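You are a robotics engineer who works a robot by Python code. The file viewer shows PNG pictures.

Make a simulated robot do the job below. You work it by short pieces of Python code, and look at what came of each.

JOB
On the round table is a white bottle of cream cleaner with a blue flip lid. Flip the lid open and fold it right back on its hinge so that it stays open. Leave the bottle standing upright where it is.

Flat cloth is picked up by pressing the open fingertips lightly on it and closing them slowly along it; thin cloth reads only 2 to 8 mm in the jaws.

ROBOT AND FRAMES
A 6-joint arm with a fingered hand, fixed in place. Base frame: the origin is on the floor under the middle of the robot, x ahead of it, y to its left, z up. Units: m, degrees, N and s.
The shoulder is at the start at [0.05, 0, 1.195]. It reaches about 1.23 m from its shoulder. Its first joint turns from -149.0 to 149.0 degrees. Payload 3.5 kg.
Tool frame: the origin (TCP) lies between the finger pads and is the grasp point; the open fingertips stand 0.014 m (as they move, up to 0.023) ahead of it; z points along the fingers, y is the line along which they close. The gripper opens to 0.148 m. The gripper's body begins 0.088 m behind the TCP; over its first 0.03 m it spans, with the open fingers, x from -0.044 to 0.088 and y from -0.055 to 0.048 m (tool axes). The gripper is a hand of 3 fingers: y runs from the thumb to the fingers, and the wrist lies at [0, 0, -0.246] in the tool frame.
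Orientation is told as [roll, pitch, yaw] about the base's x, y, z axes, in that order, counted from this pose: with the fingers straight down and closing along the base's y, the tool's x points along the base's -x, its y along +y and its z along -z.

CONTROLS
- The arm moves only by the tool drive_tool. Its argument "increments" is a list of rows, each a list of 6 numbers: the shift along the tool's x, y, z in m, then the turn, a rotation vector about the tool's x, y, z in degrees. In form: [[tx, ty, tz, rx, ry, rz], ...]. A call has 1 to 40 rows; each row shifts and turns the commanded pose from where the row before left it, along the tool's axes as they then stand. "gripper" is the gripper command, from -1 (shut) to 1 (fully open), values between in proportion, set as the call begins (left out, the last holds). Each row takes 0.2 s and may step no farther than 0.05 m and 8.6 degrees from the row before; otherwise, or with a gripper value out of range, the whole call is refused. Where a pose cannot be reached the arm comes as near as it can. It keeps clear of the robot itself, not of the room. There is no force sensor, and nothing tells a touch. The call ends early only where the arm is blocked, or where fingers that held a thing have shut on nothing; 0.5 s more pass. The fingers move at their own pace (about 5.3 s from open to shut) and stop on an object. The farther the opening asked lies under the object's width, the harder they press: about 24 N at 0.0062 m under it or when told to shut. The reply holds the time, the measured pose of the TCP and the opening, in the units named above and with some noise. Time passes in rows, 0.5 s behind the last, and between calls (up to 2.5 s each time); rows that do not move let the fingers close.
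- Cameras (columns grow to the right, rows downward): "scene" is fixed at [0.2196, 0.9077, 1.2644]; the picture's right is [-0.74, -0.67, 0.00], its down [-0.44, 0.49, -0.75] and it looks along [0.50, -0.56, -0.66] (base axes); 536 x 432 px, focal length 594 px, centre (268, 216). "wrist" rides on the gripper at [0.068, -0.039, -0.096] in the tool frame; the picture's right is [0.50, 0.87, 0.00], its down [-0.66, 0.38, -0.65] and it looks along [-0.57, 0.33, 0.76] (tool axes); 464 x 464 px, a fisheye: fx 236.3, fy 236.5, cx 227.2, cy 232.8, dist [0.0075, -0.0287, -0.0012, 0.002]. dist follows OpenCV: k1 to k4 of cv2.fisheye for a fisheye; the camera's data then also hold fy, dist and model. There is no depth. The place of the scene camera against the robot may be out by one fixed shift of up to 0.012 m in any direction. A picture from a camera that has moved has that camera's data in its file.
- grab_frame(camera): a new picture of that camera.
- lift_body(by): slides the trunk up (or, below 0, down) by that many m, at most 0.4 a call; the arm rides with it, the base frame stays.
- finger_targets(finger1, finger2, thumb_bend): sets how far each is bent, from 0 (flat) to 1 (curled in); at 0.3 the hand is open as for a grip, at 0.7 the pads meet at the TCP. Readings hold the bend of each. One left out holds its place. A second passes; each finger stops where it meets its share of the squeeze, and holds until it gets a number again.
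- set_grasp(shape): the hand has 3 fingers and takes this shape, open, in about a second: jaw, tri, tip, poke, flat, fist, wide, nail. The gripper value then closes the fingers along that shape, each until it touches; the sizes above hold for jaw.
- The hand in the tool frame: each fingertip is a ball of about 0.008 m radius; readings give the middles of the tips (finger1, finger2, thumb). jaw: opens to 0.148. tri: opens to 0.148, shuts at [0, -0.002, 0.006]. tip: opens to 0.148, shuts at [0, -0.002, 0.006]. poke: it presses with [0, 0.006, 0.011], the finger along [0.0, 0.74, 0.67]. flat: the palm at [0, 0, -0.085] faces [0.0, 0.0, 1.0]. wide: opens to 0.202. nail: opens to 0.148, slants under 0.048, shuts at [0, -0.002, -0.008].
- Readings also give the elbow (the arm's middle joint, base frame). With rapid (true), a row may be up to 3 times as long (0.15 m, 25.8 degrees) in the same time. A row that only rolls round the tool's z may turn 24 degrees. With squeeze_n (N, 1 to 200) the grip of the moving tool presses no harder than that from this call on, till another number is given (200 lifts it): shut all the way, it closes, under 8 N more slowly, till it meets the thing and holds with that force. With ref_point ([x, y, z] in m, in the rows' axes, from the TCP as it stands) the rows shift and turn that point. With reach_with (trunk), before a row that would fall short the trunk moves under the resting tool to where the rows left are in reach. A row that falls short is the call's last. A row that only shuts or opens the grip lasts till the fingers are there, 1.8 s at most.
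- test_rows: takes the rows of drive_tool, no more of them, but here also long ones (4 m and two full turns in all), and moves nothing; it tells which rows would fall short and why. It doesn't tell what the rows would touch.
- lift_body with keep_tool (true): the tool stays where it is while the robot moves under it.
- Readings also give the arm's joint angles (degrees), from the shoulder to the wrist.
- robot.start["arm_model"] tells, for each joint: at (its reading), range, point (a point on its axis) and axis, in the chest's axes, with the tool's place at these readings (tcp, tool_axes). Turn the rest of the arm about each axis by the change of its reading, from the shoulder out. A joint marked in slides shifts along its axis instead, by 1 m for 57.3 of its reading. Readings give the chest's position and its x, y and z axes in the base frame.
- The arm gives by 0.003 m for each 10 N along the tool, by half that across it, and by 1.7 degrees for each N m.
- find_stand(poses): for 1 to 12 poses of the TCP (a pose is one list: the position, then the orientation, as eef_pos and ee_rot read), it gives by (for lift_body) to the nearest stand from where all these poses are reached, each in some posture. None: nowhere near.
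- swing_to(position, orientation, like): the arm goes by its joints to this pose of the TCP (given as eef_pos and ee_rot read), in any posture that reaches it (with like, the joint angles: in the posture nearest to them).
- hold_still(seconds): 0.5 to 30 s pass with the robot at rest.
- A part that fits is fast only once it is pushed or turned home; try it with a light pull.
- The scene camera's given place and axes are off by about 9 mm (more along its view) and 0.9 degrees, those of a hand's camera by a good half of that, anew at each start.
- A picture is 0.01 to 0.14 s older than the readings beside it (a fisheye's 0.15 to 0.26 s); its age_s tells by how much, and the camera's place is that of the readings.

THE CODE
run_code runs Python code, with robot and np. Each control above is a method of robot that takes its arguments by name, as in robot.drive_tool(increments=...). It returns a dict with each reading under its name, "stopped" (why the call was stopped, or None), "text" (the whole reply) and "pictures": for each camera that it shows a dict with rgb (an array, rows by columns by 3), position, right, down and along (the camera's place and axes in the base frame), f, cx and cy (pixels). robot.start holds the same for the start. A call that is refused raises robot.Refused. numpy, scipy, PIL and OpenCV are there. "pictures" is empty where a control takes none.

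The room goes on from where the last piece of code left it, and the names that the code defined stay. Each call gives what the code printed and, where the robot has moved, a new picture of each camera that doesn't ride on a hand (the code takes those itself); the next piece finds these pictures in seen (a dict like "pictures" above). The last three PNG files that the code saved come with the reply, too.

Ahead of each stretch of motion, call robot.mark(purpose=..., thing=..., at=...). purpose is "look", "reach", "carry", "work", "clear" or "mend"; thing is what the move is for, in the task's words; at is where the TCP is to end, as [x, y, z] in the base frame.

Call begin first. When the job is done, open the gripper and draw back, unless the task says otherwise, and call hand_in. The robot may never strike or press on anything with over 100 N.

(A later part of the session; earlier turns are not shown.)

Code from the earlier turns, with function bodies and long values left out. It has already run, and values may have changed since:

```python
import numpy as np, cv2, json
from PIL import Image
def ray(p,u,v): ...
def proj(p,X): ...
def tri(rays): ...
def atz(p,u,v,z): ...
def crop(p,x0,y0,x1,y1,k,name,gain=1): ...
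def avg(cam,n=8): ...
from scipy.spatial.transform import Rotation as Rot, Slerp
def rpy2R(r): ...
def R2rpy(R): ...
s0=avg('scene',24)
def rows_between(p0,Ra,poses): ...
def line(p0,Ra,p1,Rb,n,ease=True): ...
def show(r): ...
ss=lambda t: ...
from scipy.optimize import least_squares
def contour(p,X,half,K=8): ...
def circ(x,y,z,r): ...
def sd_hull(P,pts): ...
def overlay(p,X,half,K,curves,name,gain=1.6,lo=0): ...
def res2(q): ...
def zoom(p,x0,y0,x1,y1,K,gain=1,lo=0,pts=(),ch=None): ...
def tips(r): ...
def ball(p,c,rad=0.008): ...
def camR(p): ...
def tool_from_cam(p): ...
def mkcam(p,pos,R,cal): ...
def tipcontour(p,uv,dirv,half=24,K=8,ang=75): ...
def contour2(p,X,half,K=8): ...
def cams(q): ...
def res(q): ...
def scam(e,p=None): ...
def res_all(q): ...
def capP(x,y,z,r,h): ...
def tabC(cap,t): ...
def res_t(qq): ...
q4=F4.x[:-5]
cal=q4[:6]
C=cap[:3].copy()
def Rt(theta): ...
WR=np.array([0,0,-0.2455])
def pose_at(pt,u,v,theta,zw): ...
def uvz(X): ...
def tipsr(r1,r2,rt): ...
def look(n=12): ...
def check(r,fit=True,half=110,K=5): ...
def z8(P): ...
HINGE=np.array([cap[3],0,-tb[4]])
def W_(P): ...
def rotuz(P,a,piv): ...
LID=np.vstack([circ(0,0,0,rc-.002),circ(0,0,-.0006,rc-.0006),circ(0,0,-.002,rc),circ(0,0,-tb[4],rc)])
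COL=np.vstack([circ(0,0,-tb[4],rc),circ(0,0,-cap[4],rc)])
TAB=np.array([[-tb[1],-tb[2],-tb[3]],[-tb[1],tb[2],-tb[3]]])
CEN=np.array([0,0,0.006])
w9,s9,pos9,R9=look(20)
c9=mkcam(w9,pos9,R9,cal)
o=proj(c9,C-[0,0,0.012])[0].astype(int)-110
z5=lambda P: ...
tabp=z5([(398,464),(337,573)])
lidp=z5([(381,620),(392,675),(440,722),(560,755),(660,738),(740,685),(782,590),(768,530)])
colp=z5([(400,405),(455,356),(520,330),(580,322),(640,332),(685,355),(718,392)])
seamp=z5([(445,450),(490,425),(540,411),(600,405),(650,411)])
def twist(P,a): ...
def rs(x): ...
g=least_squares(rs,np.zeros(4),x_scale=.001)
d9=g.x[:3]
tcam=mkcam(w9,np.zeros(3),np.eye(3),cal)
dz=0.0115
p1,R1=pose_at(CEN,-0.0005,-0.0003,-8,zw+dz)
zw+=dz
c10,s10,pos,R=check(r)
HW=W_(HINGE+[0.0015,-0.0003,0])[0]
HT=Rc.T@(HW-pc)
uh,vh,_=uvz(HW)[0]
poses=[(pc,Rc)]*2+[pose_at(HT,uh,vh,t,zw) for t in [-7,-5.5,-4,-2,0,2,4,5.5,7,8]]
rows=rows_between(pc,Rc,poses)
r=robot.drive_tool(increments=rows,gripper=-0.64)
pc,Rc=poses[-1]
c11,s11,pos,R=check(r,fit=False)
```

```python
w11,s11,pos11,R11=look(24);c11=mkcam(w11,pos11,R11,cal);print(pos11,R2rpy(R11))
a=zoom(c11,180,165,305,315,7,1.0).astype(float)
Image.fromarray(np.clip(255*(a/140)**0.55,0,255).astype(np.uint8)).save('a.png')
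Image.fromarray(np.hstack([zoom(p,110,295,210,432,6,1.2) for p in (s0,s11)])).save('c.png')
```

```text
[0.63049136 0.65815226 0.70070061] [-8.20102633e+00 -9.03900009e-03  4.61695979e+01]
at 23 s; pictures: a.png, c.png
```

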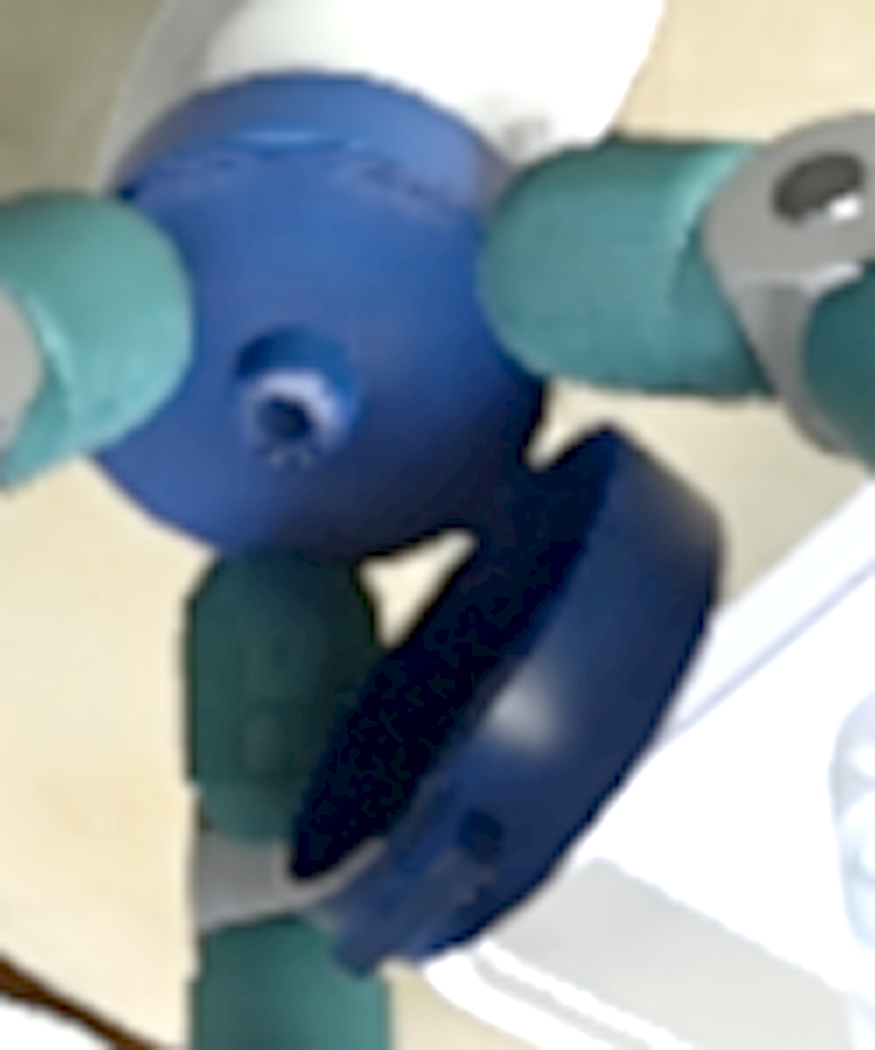

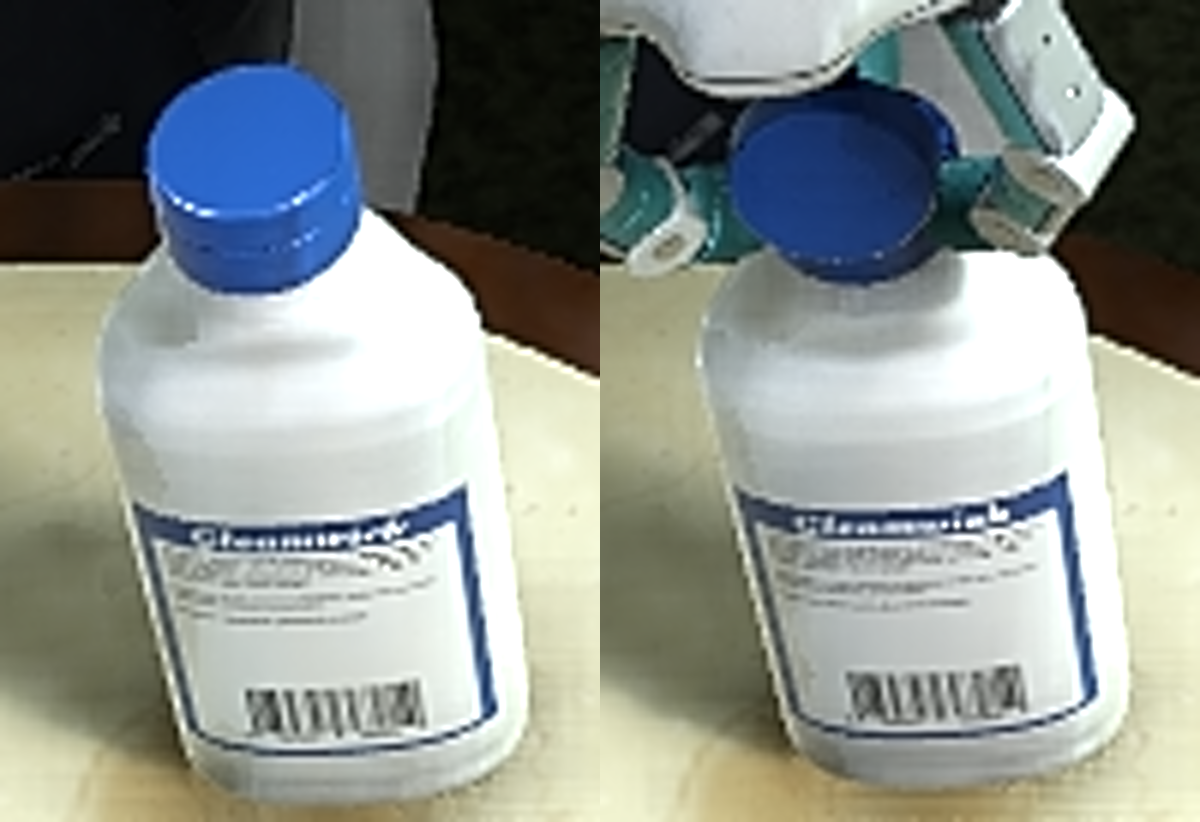

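```python
z7=lambda P:np.array(P,float)/7-.5+[180,165]
lidp=z7([(608,425),(660,465),(715,520),(720,570),(700,660),(640,770),(560,870),(480,935),(420,962),(290,865),(310,790),(385,655),(440,585),(570,445)])
colp=z7([(135,160),(190,105),(250,78),(320,70),(390,85),(450,115),(500,160),(100,470),(150,515),(210,548),(380,555),(430,540),(545,410)])
seamp=z7([(170,165),(230,142),(300,135),(370,152),(440,190)])
def rs(x):
    d=x[:3];a=x[3]*1000;tw=x[4]*1000
    return np.concatenate([sd_hull(proj(c11,W_(twist(rotuz(LID,a,HINGE),tw)+d)),lidp),sd_hull(proj(c11,W_(COL+d)),colp),sd_hull(proj(c11,W_(COL[:120]+d)),seamp)])
g=least_squares(rs,[0,0,0,.09,0],x_scale=.001);print((g.x*1000).round(2),g.fun.round(1))
d11=g.x[:3];L=W_(twist(rotuz(np.vstack([LID[::3],TAB]),g.x[3]*1000,HINGE),g.x[4]*1000)+d11)
Image.fromarray(zoom(c11,180,165,305,315,7,2.5,pts=np.vstack([proj(c11,L),proj(c11,W_(COL[::3]+d11))]))).save('a.png')
scn=scam(q4[-6:],s11)
Image.fromarray(zoom(scn,120,295,185,355,12,1.6,pts=np.vstack([proj(scn,L),proj(scn,W_(COL[::3]+d11))]))).save('b.png')
```

```text
[-1.59  0.88 -1.15 81.53  3.52] [-0.2 -1.  -1.5 -2.1 -0.8 -0.3  0.3  0.5  2.  -0.5 -1.3 -1.2 -1.6 -0.6
 -1.3 -0.4  0.1  0.5  0.3  0.2  0.  -0.2 -0.4 -0.4 -1.6 -1.3 -0.  -0.
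  0.7  1.2  0.8  0.2]
at 23 s; pictures: a.png, b.png
```

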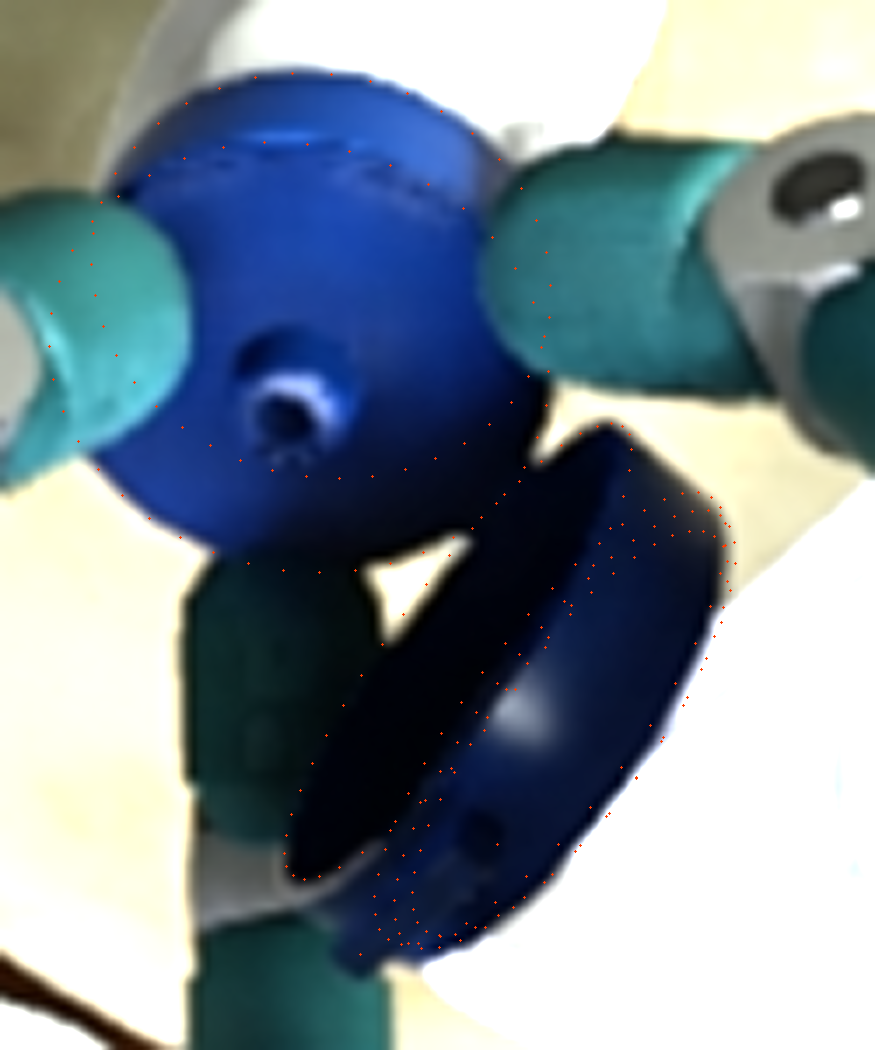

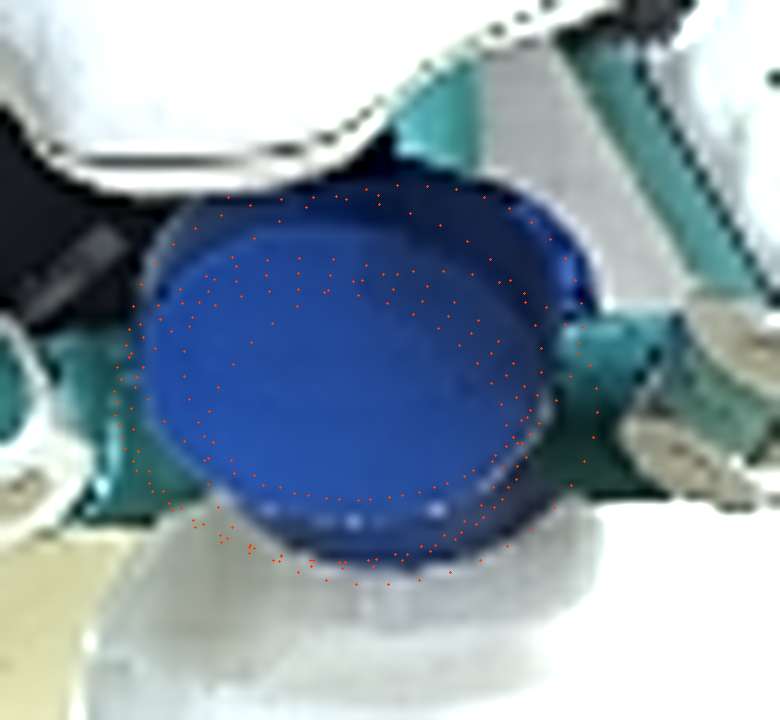

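```python
robot.mark(purpose='work',thing='fold the blue flip lid right back',at=W_([0.066,0.001,0.006])[0].tolist())
r=robot.finger_targets(finger1=0.49,finger2=0.49);print(r['text'])
def check2(r,ang,d,tw=0):
    w,sp,pos,R=look(16);c=mkcam(w,pos,R,cal);scn=scam(q4[-6:],sp)
    T=pos+np.array(r['fingertips'])@R.T
    print('tcp',pos.round(4),R2rpy(R).round(2),'tips',uvz(T).round(4))
    L=W_(twist(np.vstack([rotuz(np.vstack([LID[240::4],TAB]),ang,HINGE),COL[::4]]),tw)+d)
    c2=dict(c);c2['rgb']=255*(c['rgb']/200)**0.65
    x0,y0=(proj(c,W_([0.02,0,-0.005]))[0]-100).astype(int)
    Image.fromarray(zoom(c2,x0,y0,x0+200,y0+200,5,1,pts=proj(c,L))).save('a.png');print('crop origin',x0,y0)
    Image.fromarray(zoom(scn,70,270,230,432,6,1.3,pts=proj(scn,L))).save('c.png')
    return c,scn,pos,R,np.array([x0,y0])
c12,s12,pos,R,o=check2(r,80,np.array([-0.003,0.001,0]))
```

```text
t: 24.2
eef_pos: [0.6292, 0.6559, 0.7002]
ee_rot: [-8.2, -0.1, 46.2]
width: 0.0434
shape: fingers
bend: [0.49, 0.5, 0.62]
fingertips: [[0.0415, 0.0223, 0.0043], [-0.0411, 0.0207, 0.0055], [-0.0002, -0.0191, 0.003]]
joint angles: [-50.9, 0.0, 12.7, 12.5, -8.3, -90.6, -85.4]
elbow: [0.5387, 0.6024, 0.9428]
trunk travel left (down, up): [-0.457, 0.513]
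chest position: [-0.0001, -0.0011, 0.9428]
chest axes: [[1.0, 0.0, 0.0003], [0.0, 1.0, 0.0002], [-0.0003, -0.0002, 1.0]]
tcp [0.6305 0.6578 0.701 ] [-8.360e+00  1.000e-02  4.621e+01] tips [[ 0.0221 -0.0421 -0.008 ]
 [ 0.0206  0.0405 -0.009 ]
 [-0.0186 -0.0003 -0.0007]]
crop origin 155 143
at 24 s; pictures: scene, a.png, c.png
```

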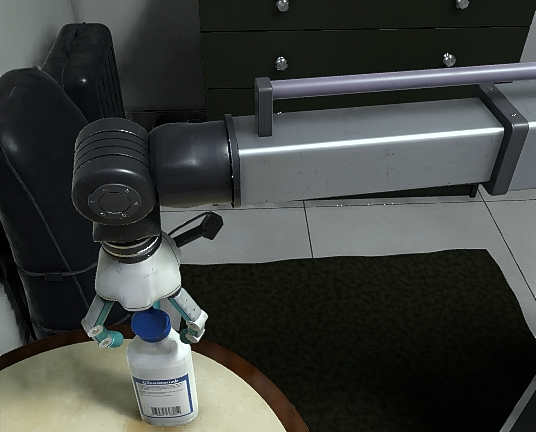

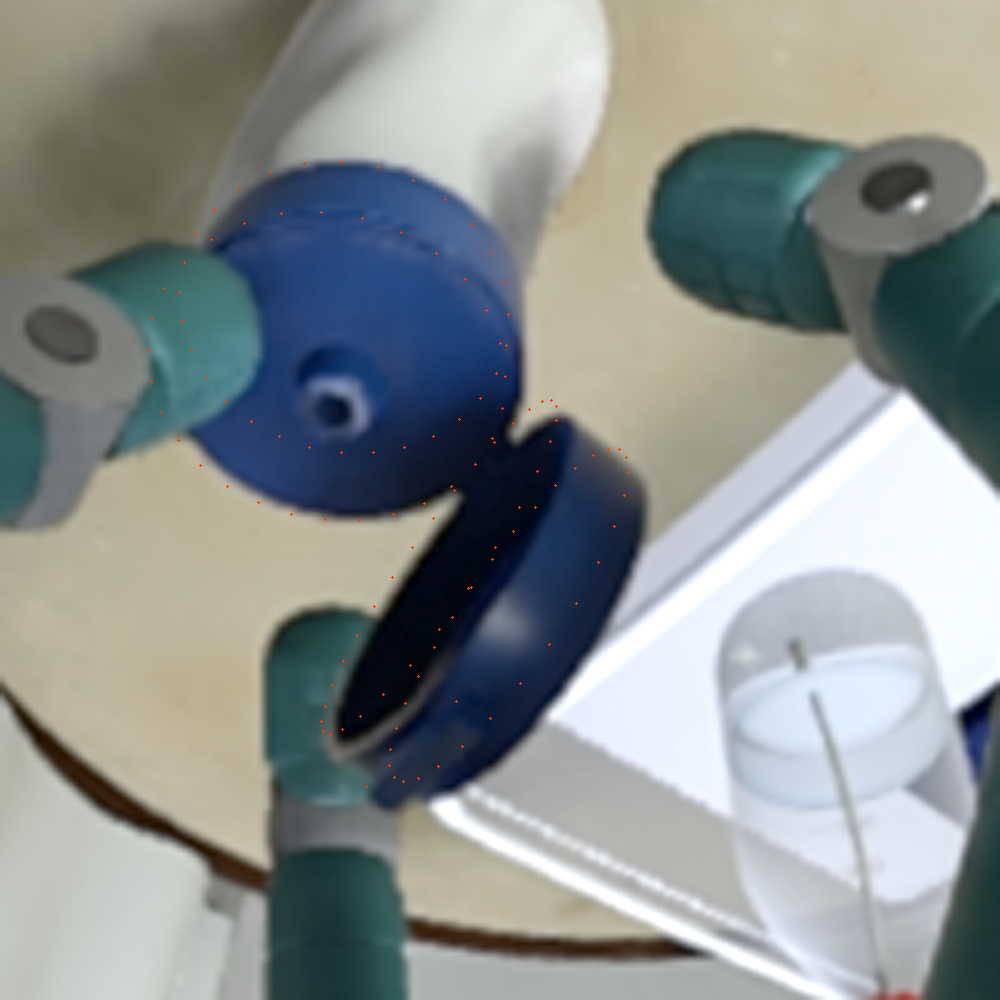

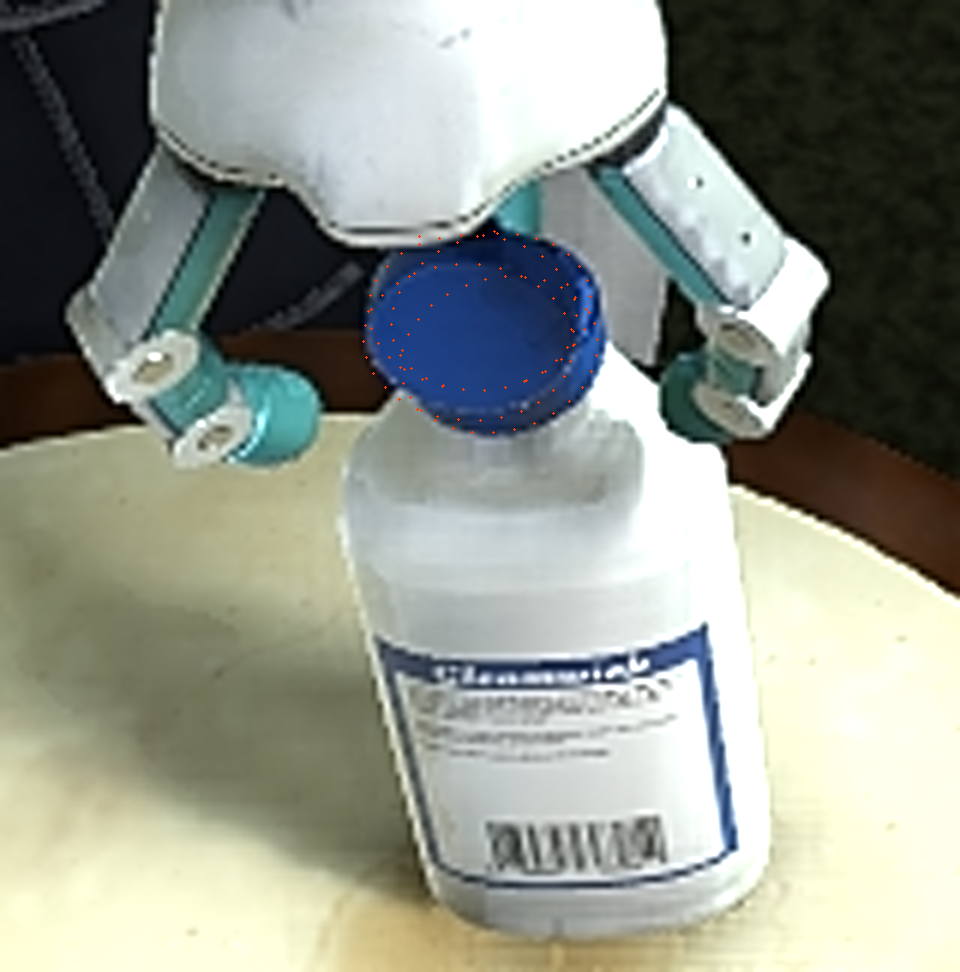

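```python
from scipy.optimize import brentq
TH=np.array([0,-0.0205,0.005])
def thumb_pose(u,v,z):
    f=lambda t:uvz((lambda p:p[0]+p[1]@TH)(pose_at(TH,u,v,t,zw)))[0,2]-z
    t=brentq(f,-4.5,45);return pose_at(TH,u,v,t,zw),t
print(uvz(pc+Rc@TH))
path=[(-0.0202,0,-0.0015),(-0.0198,0,0.003),(-0.017,0.0005,0.009),(-0.012,0.001,0.0145),(-0.005,0.001,0.018),(0.002,0.0015,0.0195),(0.007,0.0015,0.020),(0.012,0.0015,0.0203),(0.017,0.0015,0.0203),(0.022,0.002,0.020),(0.026,0.002,0.0192),(0.029,0.002,0.0184)]
PT=[thumb_pose(*p) for p in path];poses=[p for p,t in PT];print([round(t,1) for p,t in PT])
rows=rows_between(pc,Rc,poses)
t=robot.test_rows(increments=rows)['text'];print(t)
if t.startswith('every'):
    robot.mark(purpose='work',thing='fold the blue flip lid right back',at=poses[-1][0].tolist())
    r=robot.drive_tool(increments=rows);print(r['text'])
    pc,Rc=poses[-1]
    c13,s13,pos,R,o=check2(r,124,np.array([-0.002,0.001,0]))
```

```text
[[-0.01931254 -0.0003     -0.00460185]]
[10.9, 14.3, 18.2, 21.2, 23.0, 23.7, 24.0, 24.1, 24.1, 24.0, 23.6, 23.2]
every row is in reach
fingertips at the last pose, as now bent (base frame): [[0.554, 0.677, 0.704], [0.612, 0.735, 0.703], [0.609, 0.681, 0.721]]
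t: 27.1
eef_pos: [0.5948, 0.6945, 0.7172]
ee_rot: [-23.5, -0.1, 46.0]
width: 0.0438
shape: fingers
bend: [0.49, 0.49, 0.62]
fingertips: [[0.0414, 0.0239, 0.0063], [-0.0409, 0.0237, 0.0066], [-0.0002, -0.0191, 0.003]]
joint angles: [-58.1, 0.0, 13.2, 13.0, -23.0, -94.7, -78.8]
elbow: [0.4703, 0.677, 0.9393]
joints allow a turn about the tool's z of: [250.0, -90.0]
trunk travel left (down, up): [-0.457, 0.513]
chest position: [0.0001, -0.0007, 0.9426]
chest axes: [[1.0, 0.0, 0.0], [0.0, 1.0, -0.0002], [0.0, 0.0002, 1.0]]
tcp [0.5963 0.6947 0.7172] [-23.5   -0.11  45.88] tips [[ 0.0706 -0.0391  0.0002]
 [ 0.07    0.0432  0.0002]
 [ 0.0323  0.0023  0.0205]]
crop origin 96 80
at 27 s; pictures: scene, a.png, c.png
```

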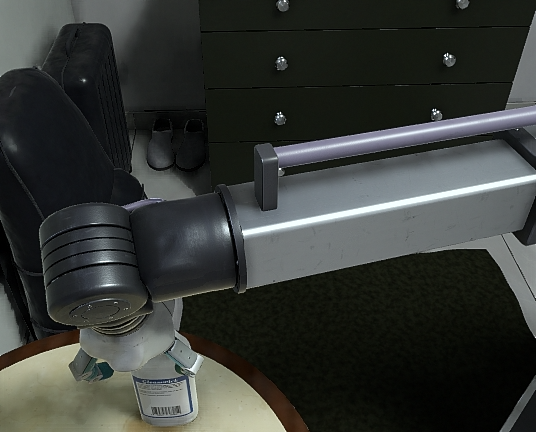

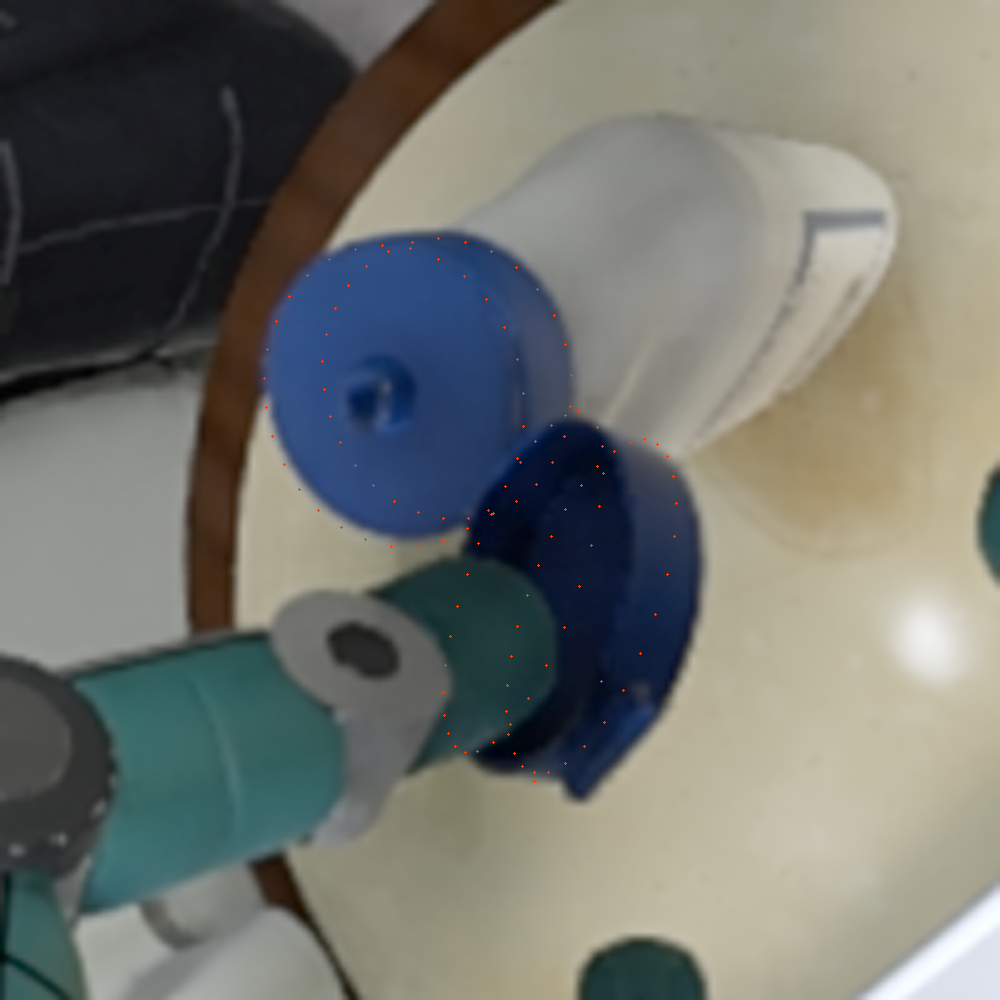

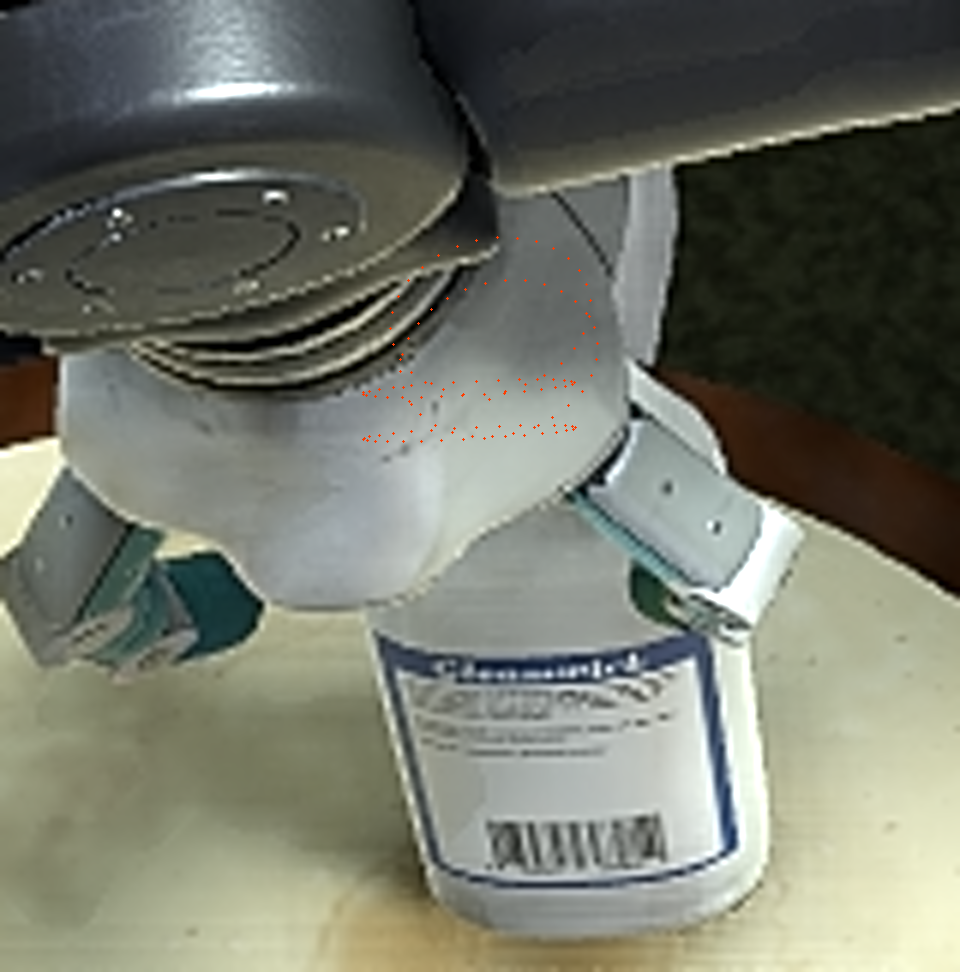

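```python
TH=np.array([0,-0.0191,0.003]);u0,v0,z0=uvz(pc+Rc@TH)[0]
HU,HZ=0.017,-0.0108
a0=np.degrees(np.arctan2(z0-HZ,-(u0-HU)));R_=np.hypot(z0-HZ,u0-HU);print(a0,R_)
def arc(angs,Rs):
    return [thumb_pose(HU-r_*np.cos(np.radians(a)),0.002,HZ+r_*np.sin(np.radians(a)))[0] for a,r_ in zip(angs,Rs)]
poses=arc(np.linspace(a0,147,7)[1:],np.linspace(R_,0.0335,7)[1:])
rows=rows_between(pc,Rc,poses)
robot.mark(purpose='work',thing='fold the blue flip lid right back',at=poses[-1][0].tolist())
r=robot.drive_tool(increments=rows);print(r['text'])
pc,Rc=poses[-1]
c14,s14,pos,R,o=check2(r,157,np.array([-0.002,0.001,0]))
```

```text
114.7799539029108 0.033579293434717175
t: 28.6
eef_pos: [0.5861, 0.703, 0.7075]
ee_rot: [-16.5, -0.1, 45.9]
width: 0.0437
shape: fingers
bend: [0.49, 0.49, 0.62]
fingertips: [[0.0414, 0.0239, 0.0063], [-0.0409, 0.0237, 0.0066], [-0.0002, -0.0191, 0.003]]
joint angles: [-57.1, 0.0, 13.1, 12.9, -16.3, -93.1, -79.2]
elbow: [0.4815, 0.6684, 0.9444]
joints allow a turn about the tool's z of: [250.0, -90.0]
trunk travel left (down, up): [-0.457, 0.513]
chest position: [-0.0, -0.0008, 0.9432]
chest axes: [[1.0, 0.0, 0.0001], [0.0, 1.0, -0.0001], [-0.0001, 0.0001, 1.0]]
tcp [0.5856 0.7024 0.7081] [-1.655e+01 -1.000e-02  4.582e+01] tips [[ 0.0854 -0.041  -0.0063]
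 [ 0.0847  0.0413 -0.0065]
 [ 0.0449  0.0004  0.0091]]
crop origin 63 75
at 29 s; pictures: scene, a.png, c.png
```

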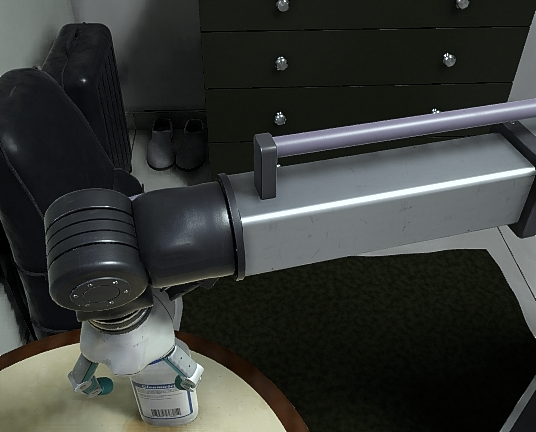

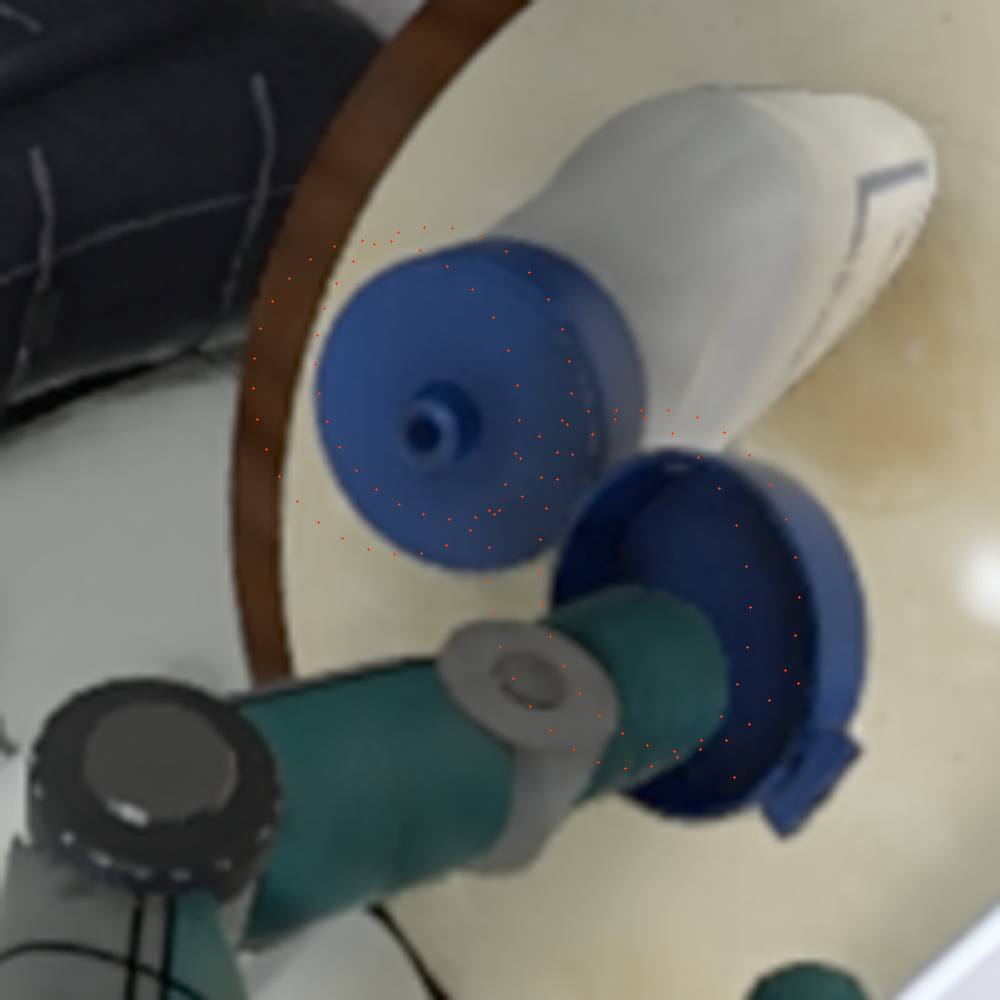

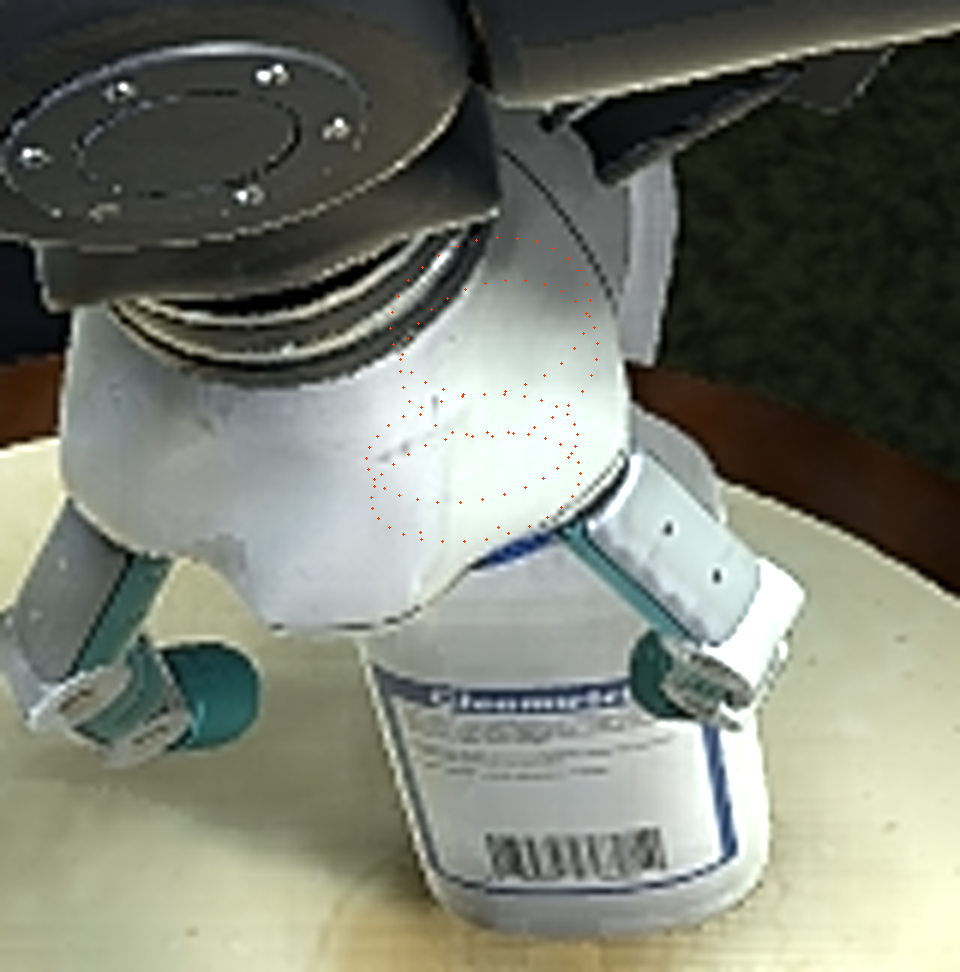

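```python
o14=o.copy()
z5=lambda P,o:np.array(P,float)/5-.5+o
PIV=np.array([0.018,0,-0.2235])
def body(P,d,tilt,tw=0): return W_(rotuz(twist(P,tw),tilt,np.array([0,0,-0.0103]))+d)
def fitlid(c,tabp,lidp,rimp,colp,seamp,a0,tilt_from=None,hinge=HINGE):
    def rs(x):
        d=x[:3];a=x[3]*1000;tw=x[4]*1000;tl=0 if tilt_from is None else np.degrees((d[0]-tilt_from)/0.213)
        f=lambda P:proj(c,body(P,d,tl,tw))
        return np.concatenate([(f(rotuz(TAB,a,hinge))-tabp).ravel(),sd_hull(f(rotuz(LID,a,hinge)),lidp),sd_hull(f(rotuz(LID[360:],a,hinge)),rimp),sd_hull(f(COL),colp),sd_hull(f(COL[:120]),seamp)])
    g=least_squares(rs,[0,0,0,a0/1000,0],x_scale=.001);print((g.x*1000).round(2),'rms',g.fun.std().round(2));return g.x
x14=fitlid(c14,z5([(860,750),(785,838)],o14),z5([(670,449),(740,458),(805,500),(850,570),(866,640),(858,710),(700,821),(640,803),(552,595),(575,520),(620,468)],o14),z5([(740,466),(790,530),(818,620),(818,690)],o14),
   z5([(316,385),(335,320),(390,268),(450,247),(510,238),(570,258),(625,320),(646,400),(480,572),(410,555),(350,500)],o14),z5([(570,335),(600,400),(605,440)],o14),150,-0.002)
o13=np.array([96,80])
x13=fitlid(c13,z5([(655,710),(578,801)],o13),z5([(580,419),(660,452),(692,505),(702,570),(690,650),(520,773),(465,545),(505,468)],o13),z5([(620,455),(636,540),(622,640)],o13),
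   z5([(267,360),(285,295),(340,248),(430,230),(500,250),(555,310),(574,380),(410,538),(340,515),(290,455)],o13),z5([(500,310),(522,370)],o13),124,-0.002)
print('tilt',np.degrees((x14[0]+0.002)/0.213))
Image.fromarray(np.hstack([zoom(p,120,350,210,432,5,1.2) for p in (s12,s13,s14)])).save('c.png')
```

```text
[  7.35  -1.75  -0.89 150.4    4.92] rms 0.7
[ -3.45   0.59  -1.49 135.58   4.68] rms 0.69
tilt 2.514715889967238
at 29 s; pictures: c.png
```

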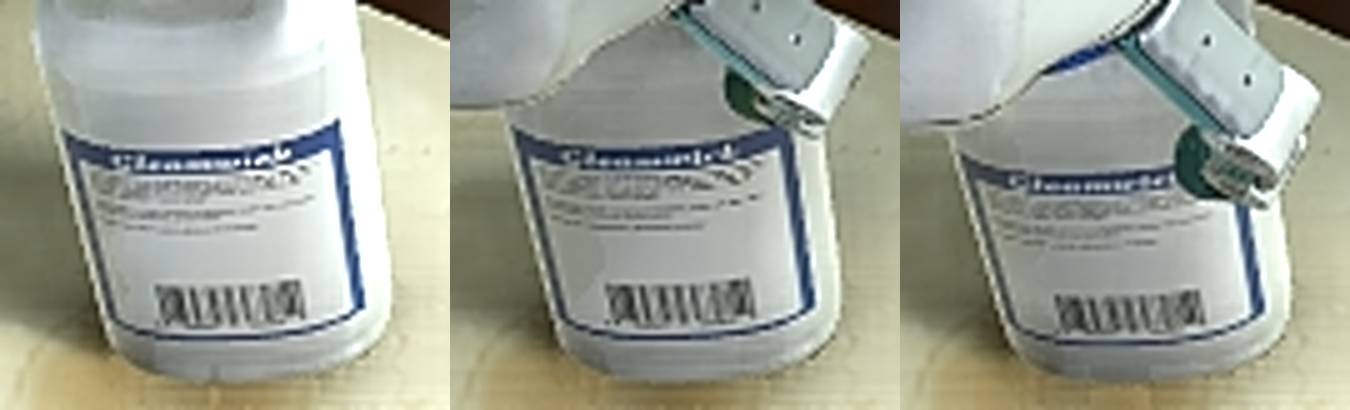

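```python
poses=arc([145,142,139,136,133,130,127,125,124],[0.0335,0.0335,0.0335,0.0335,0.0337,0.034,0.0345,0.035,0.0352])
rows=rows_between(pc,Rc,poses)
robot.mark(purpose='clear',thing='blue flip lid',at=poses[-1][0].tolist())
r=robot.drive_tool(increments=rows);print(r['text'])
pc,Rc=poses[-1]
c15,s15,pos,R,o15=check2(r,150,np.array([-0.003,0.0005,-0.001]),4)
Image.fromarray(np.hstack([zoom(p,120,350,210,432,5,1.2) for p in (s12,s14,s15)])).save('c.png')
```

```text
t: 30.6
eef_pos: [0.5915, 0.6967, 0.7149]
ee_rot: [-22.4, 0.0, 45.9]
width: 0.0442
shape: fingers
bend: [0.49, 0.49, 0.61]
fingertips: [[0.0414, 0.0239, 0.0063], [-0.0409, 0.0237, 0.0066], [-0.0002, -0.0191, 0.003]]
joint angles: [-58.1, 0.0, 13.2, 13.0, -21.9, -94.6, -78.7]
elbow: [0.4717, 0.68, 0.9406]
joints allow a turn about the tool's z of: [250.0, -90.0]
trunk travel left (down, up): [-0.457, 0.513]
chest position: [0.0001, -0.0007, 0.9429]
chest axes: [[1.0, 0.0001, 0.0], [-0.0001, 1.0, -0.0002], [0.0, 0.0002, 1.0]]
tcp [0.5933 0.6979 0.7153] [-2.234e+01  3.000e-02  4.588e+01] tips [[ 0.0752 -0.0389 -0.0012]
 [ 0.0747  0.0434 -0.0014]
 [ 0.0366  0.0025  0.0182]]
crop origin 88 76
at 31 s; pictures: scene, a.png, c.png
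```

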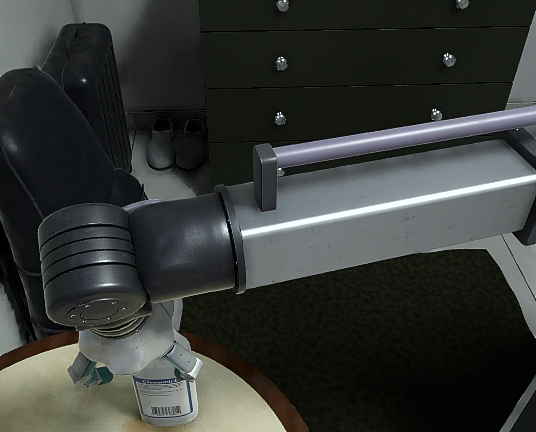

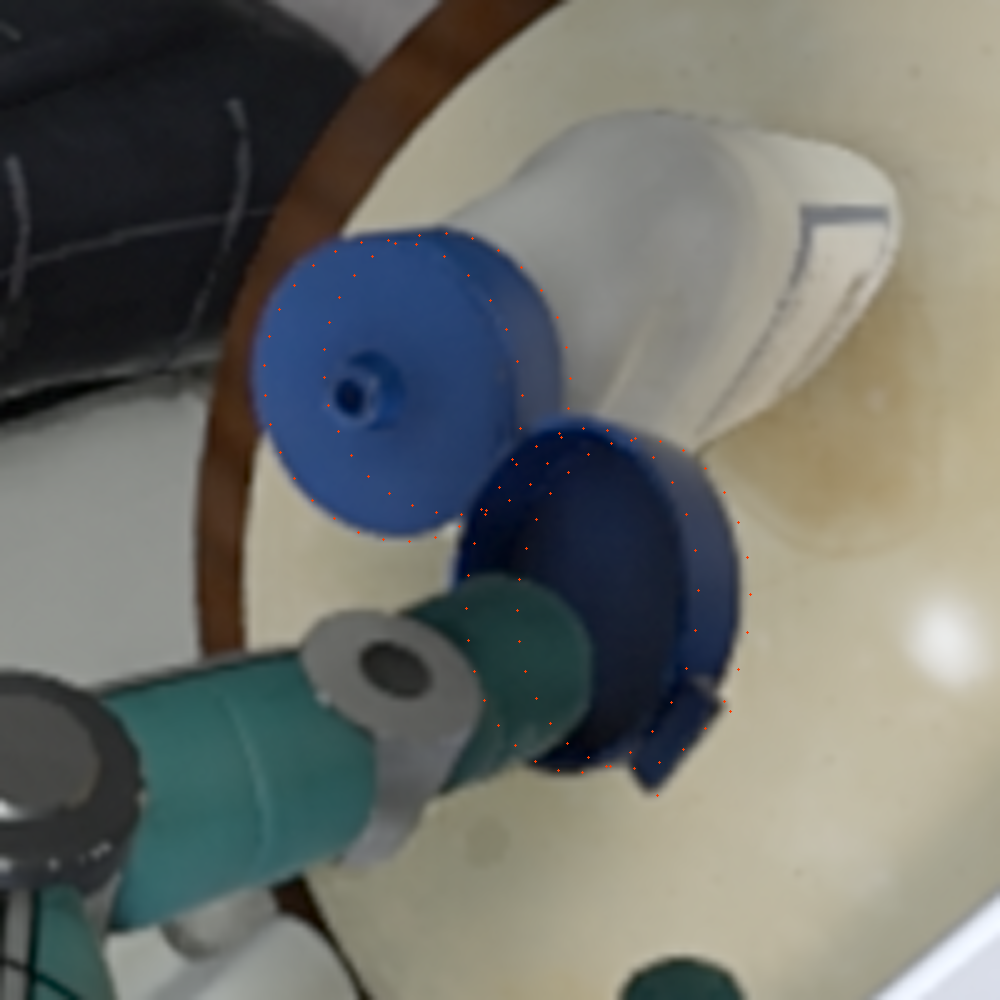

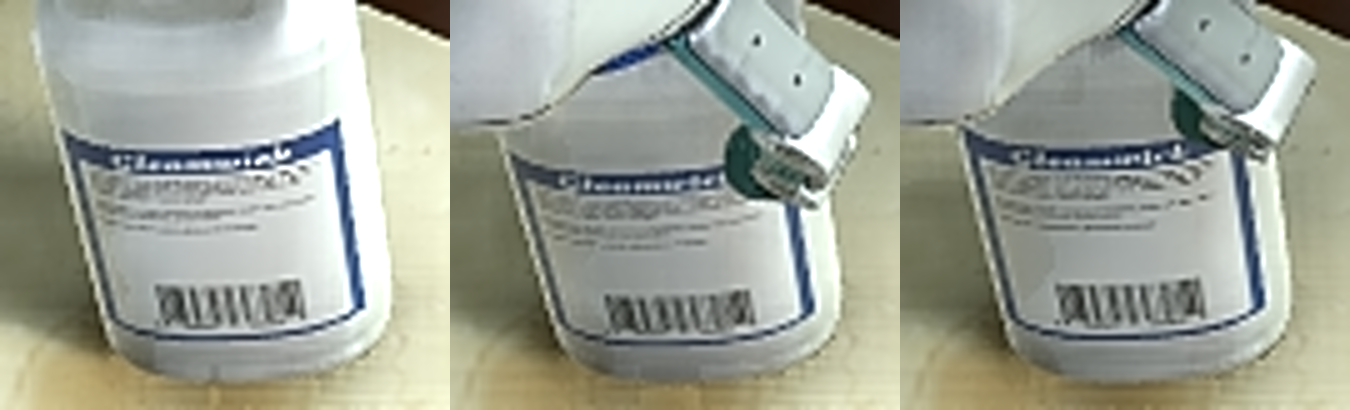

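```python
x15=fitlid(c15,z5([(722,705),(652,792)],o15),z5([(580,416),(640,437),(700,465),(730,525),(740,590),(730,660),(570,772),(455,570),(470,505),(520,440)],o15),z5([(630,445),(675,510),(690,590),(680,660)],o15),
   z5([(252,365),(272,290),(335,239),(440,229),(500,251),(545,310),(562,385),(395,536),(325,512),(275,455)],o15),z5([(460,270),(500,330),(514,390)],o15),150,None)
tcam=mkcam(w9,np.zeros(3),np.eye(3),cal)
tp=z5([(470,576),(500,573),(545,585),(578,620),(592,665),(578,715)],o15)
g=least_squares(lambda x:np.r_[sd_hull(proj(tcam,ball(tcam,x,0.0086)),tp),x[0]*1000],[0,-0.02,0.005],x_scale=.001);print('thumb in tool',g.x)
for c,x in [(c13,x13),(c14,x14),(c15,x15)]:
    M=np.stack([c['right'],c['down'],c['along']],1)@np.stack([tcam['right'],tcam['down'],tcam['along']],1).T
    T=uvz(c['position']+M@(g.x-tcam['position']))[0]-x[:3]-HINGE
    a=np.radians(x[3]*1000+(np.degrees((x[0]+0.002)/0.213) if c is not c15 else 0))
    print('lid',round(x[3]*1000,1),'along',round(-T[0]*np.cos(a)+T[2]*np.sin(a),4),'off plane',round(T[0]*np.sin(a)+T[2]*np.cos(a),4))
```

```text
[-4.5500e+00  1.0000e-01 -2.0000e-02  1.5158e+02  4.6700e+00] rms 0.54
thumb in tool [ 0.00044209 -0.02062498  0.00421793]
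lid 135.6 along 0.0326 off plane -0.0124
lid 150.4 along 0.0234 off plane -0.0101
lid 151.6 along 0.0307 off plane -0.0152
at 31 s; pictures: none, as the robot has not moved
```

```python
dz=0.10
R1=Rt(0);p1=np.array([0.49,0.575,zw+dz-(R1@WR)[2]])
robot.mark(purpose='clear',thing='bottle of cream cleaner',at=p1.tolist())
r=robot.lift_body(by=dz);show(r)
zw+=dz;pc=pc+[0,0,dz]
poses=[(np.r_[p[:2],zw-(R@WR)[2]],R) for p,R in line(pc,Rc,p1,R1,16)]
rows=rows_between(pc,Rc,poses)
t=robot.test_rows(increments=rows)['text'];print(t)
if t.startswith('every'):
    r=robot.drive_tool(increments=rows,gripper=1);print(r['text'])
    pc,Rc=poses[-1]
c16,s16,pos,R,o16=check2(r,150,np.array([-0.003,0.0005,0]),3)
Image.fromarray(np.hstack([zoom(p,110,295,210,432,6,1.1) for p in (s0,s16)])).save('c.png')
```

```text
{'stopped': None, 't': 32.3, 'eef_pos': [0.5926, 0.6973, 0.8157], 'ee_rot': [-22.5, 0.0, 45.9], 'width': 0.0442, 'bend': [0.49, 0.49, 0.61], 'fingertips': [[0.0414, 0.0239, 0.0063], [-0.0409, 0.0237, 0.0066], [-0.0002, -0.0191, 0.003]], 'joint angles': [-58.1, 0.0, 13.2, 13.0, -22.1, -94.6, -78.7], 'chest position': [-0.0006, 0.0012, 1.0428]}
every row is in reach
fingertips at the last pose, as now bent (base frame): [[0.443, 0.562, 0.79], [0.501, 0.621, 0.791], [0.503, 0.562, 0.794]]
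t: 36.1
eef_pos: [0.4911, 0.5755, 0.7963]
ee_rot: [0.0, -0.2, 45.9]
width: 0.1478
shape: jaw
bend: [0.3, 0.3, 0.3]
fingertips: [[0.0705, 0.0408, 0.0063], [-0.0716, 0.0404, 0.006], [-0.0002, -0.0823, 0.0056]]
joint angles: [-52.6, 0.0, 8.2, 8.0, 0.0, -89.7, -83.3]
elbow: [0.431, 0.4931, 1.0433]
joints allow a turn about the tool's z of: [250.0, -80.0]
trunk travel left (down, up): [-0.557, 0.413]
chest position: [-0.0006, 0.0013, 1.0425]
chest axes: [[1.0, 0.0, 0.0], [0.0, 1.0, -0.0002], [0.0, 0.0002, 1.0]]
tcp [0.4904 0.5748 0.7973] [ 3.000e-02 -2.400e-01  4.597e+01] tips [[ 0.0849 -0.2281  0.0892]
 [ 0.0843 -0.086   0.0901]
 [-0.0383 -0.1575  0.0901]]
crop origin 44 156
at 36 s; pictures: scene, a.png, c.png
```

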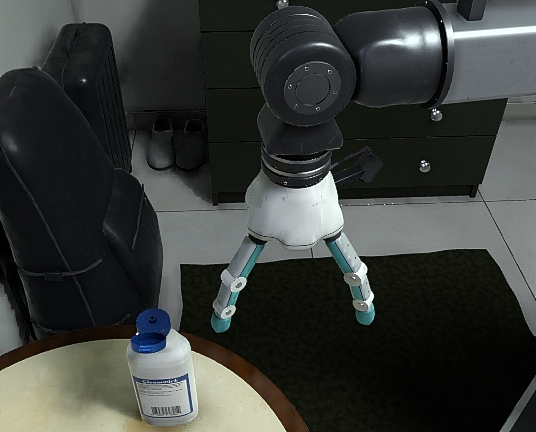

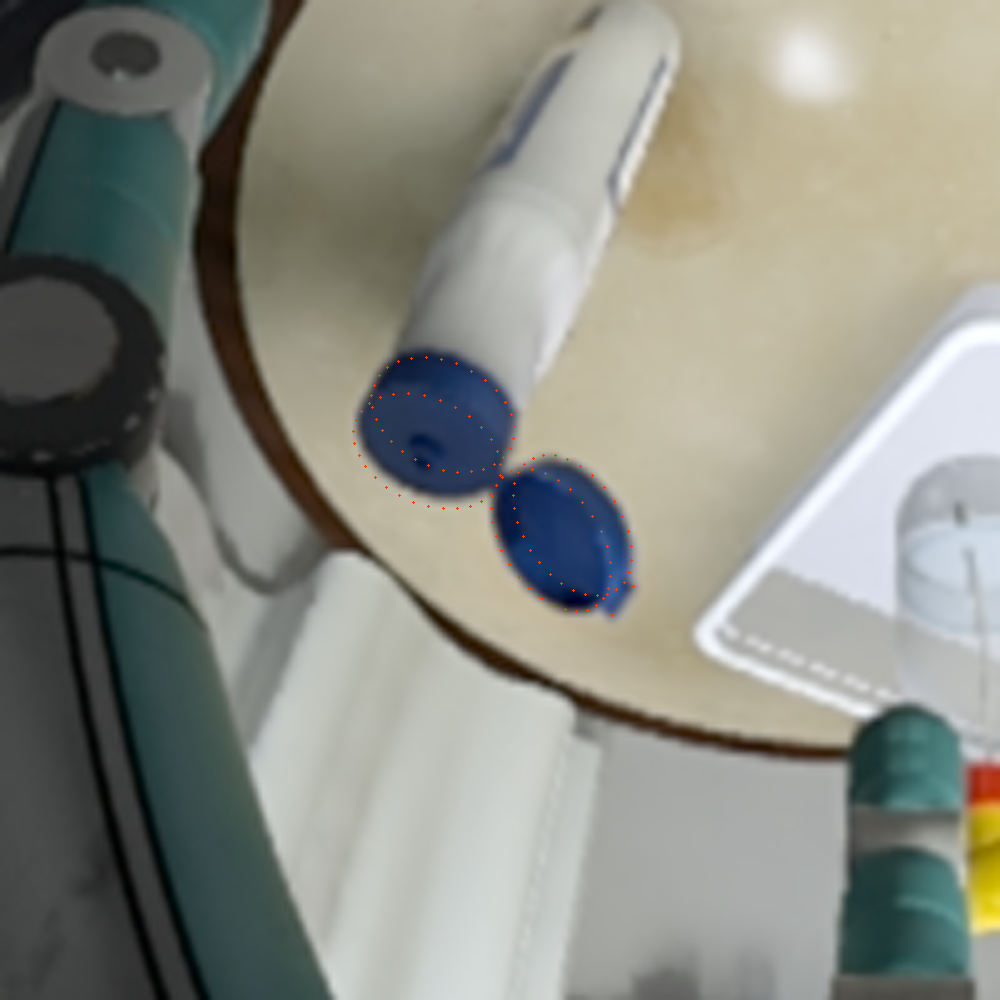

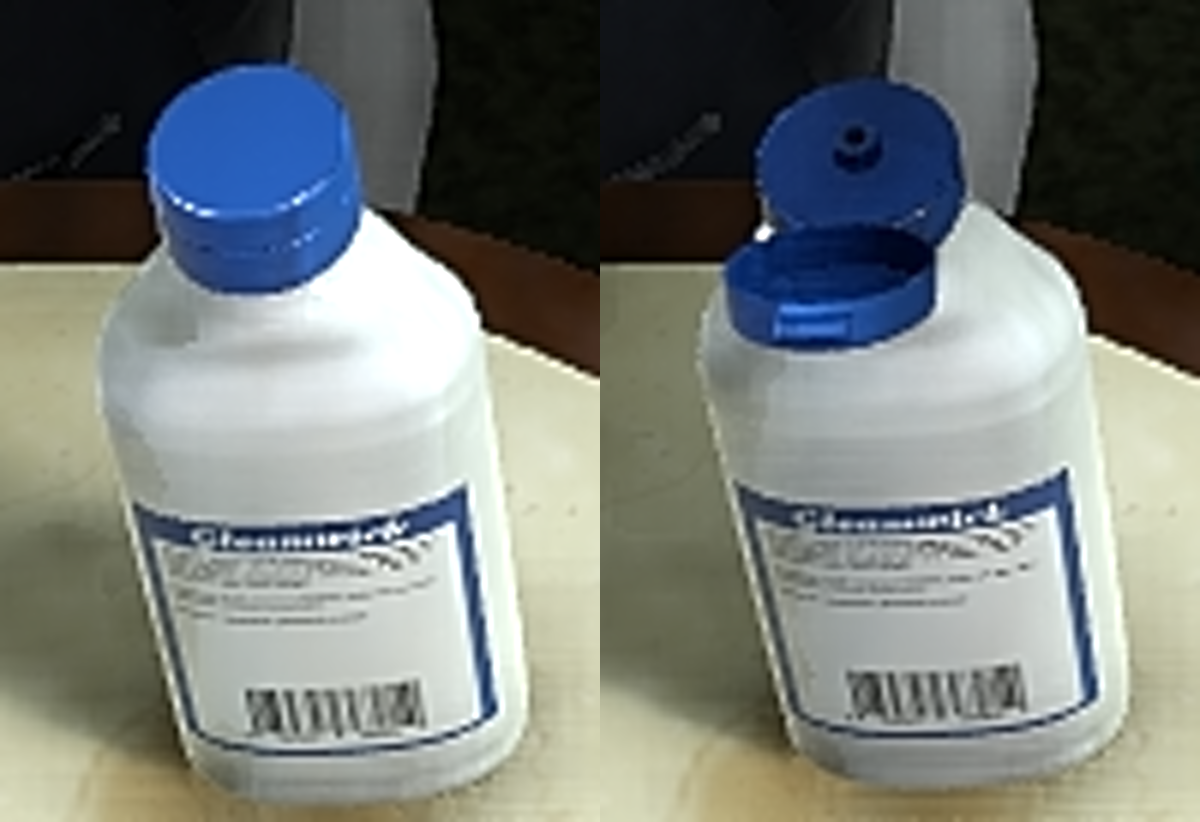

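Request:
hand_in()

```text
Handed in.
```

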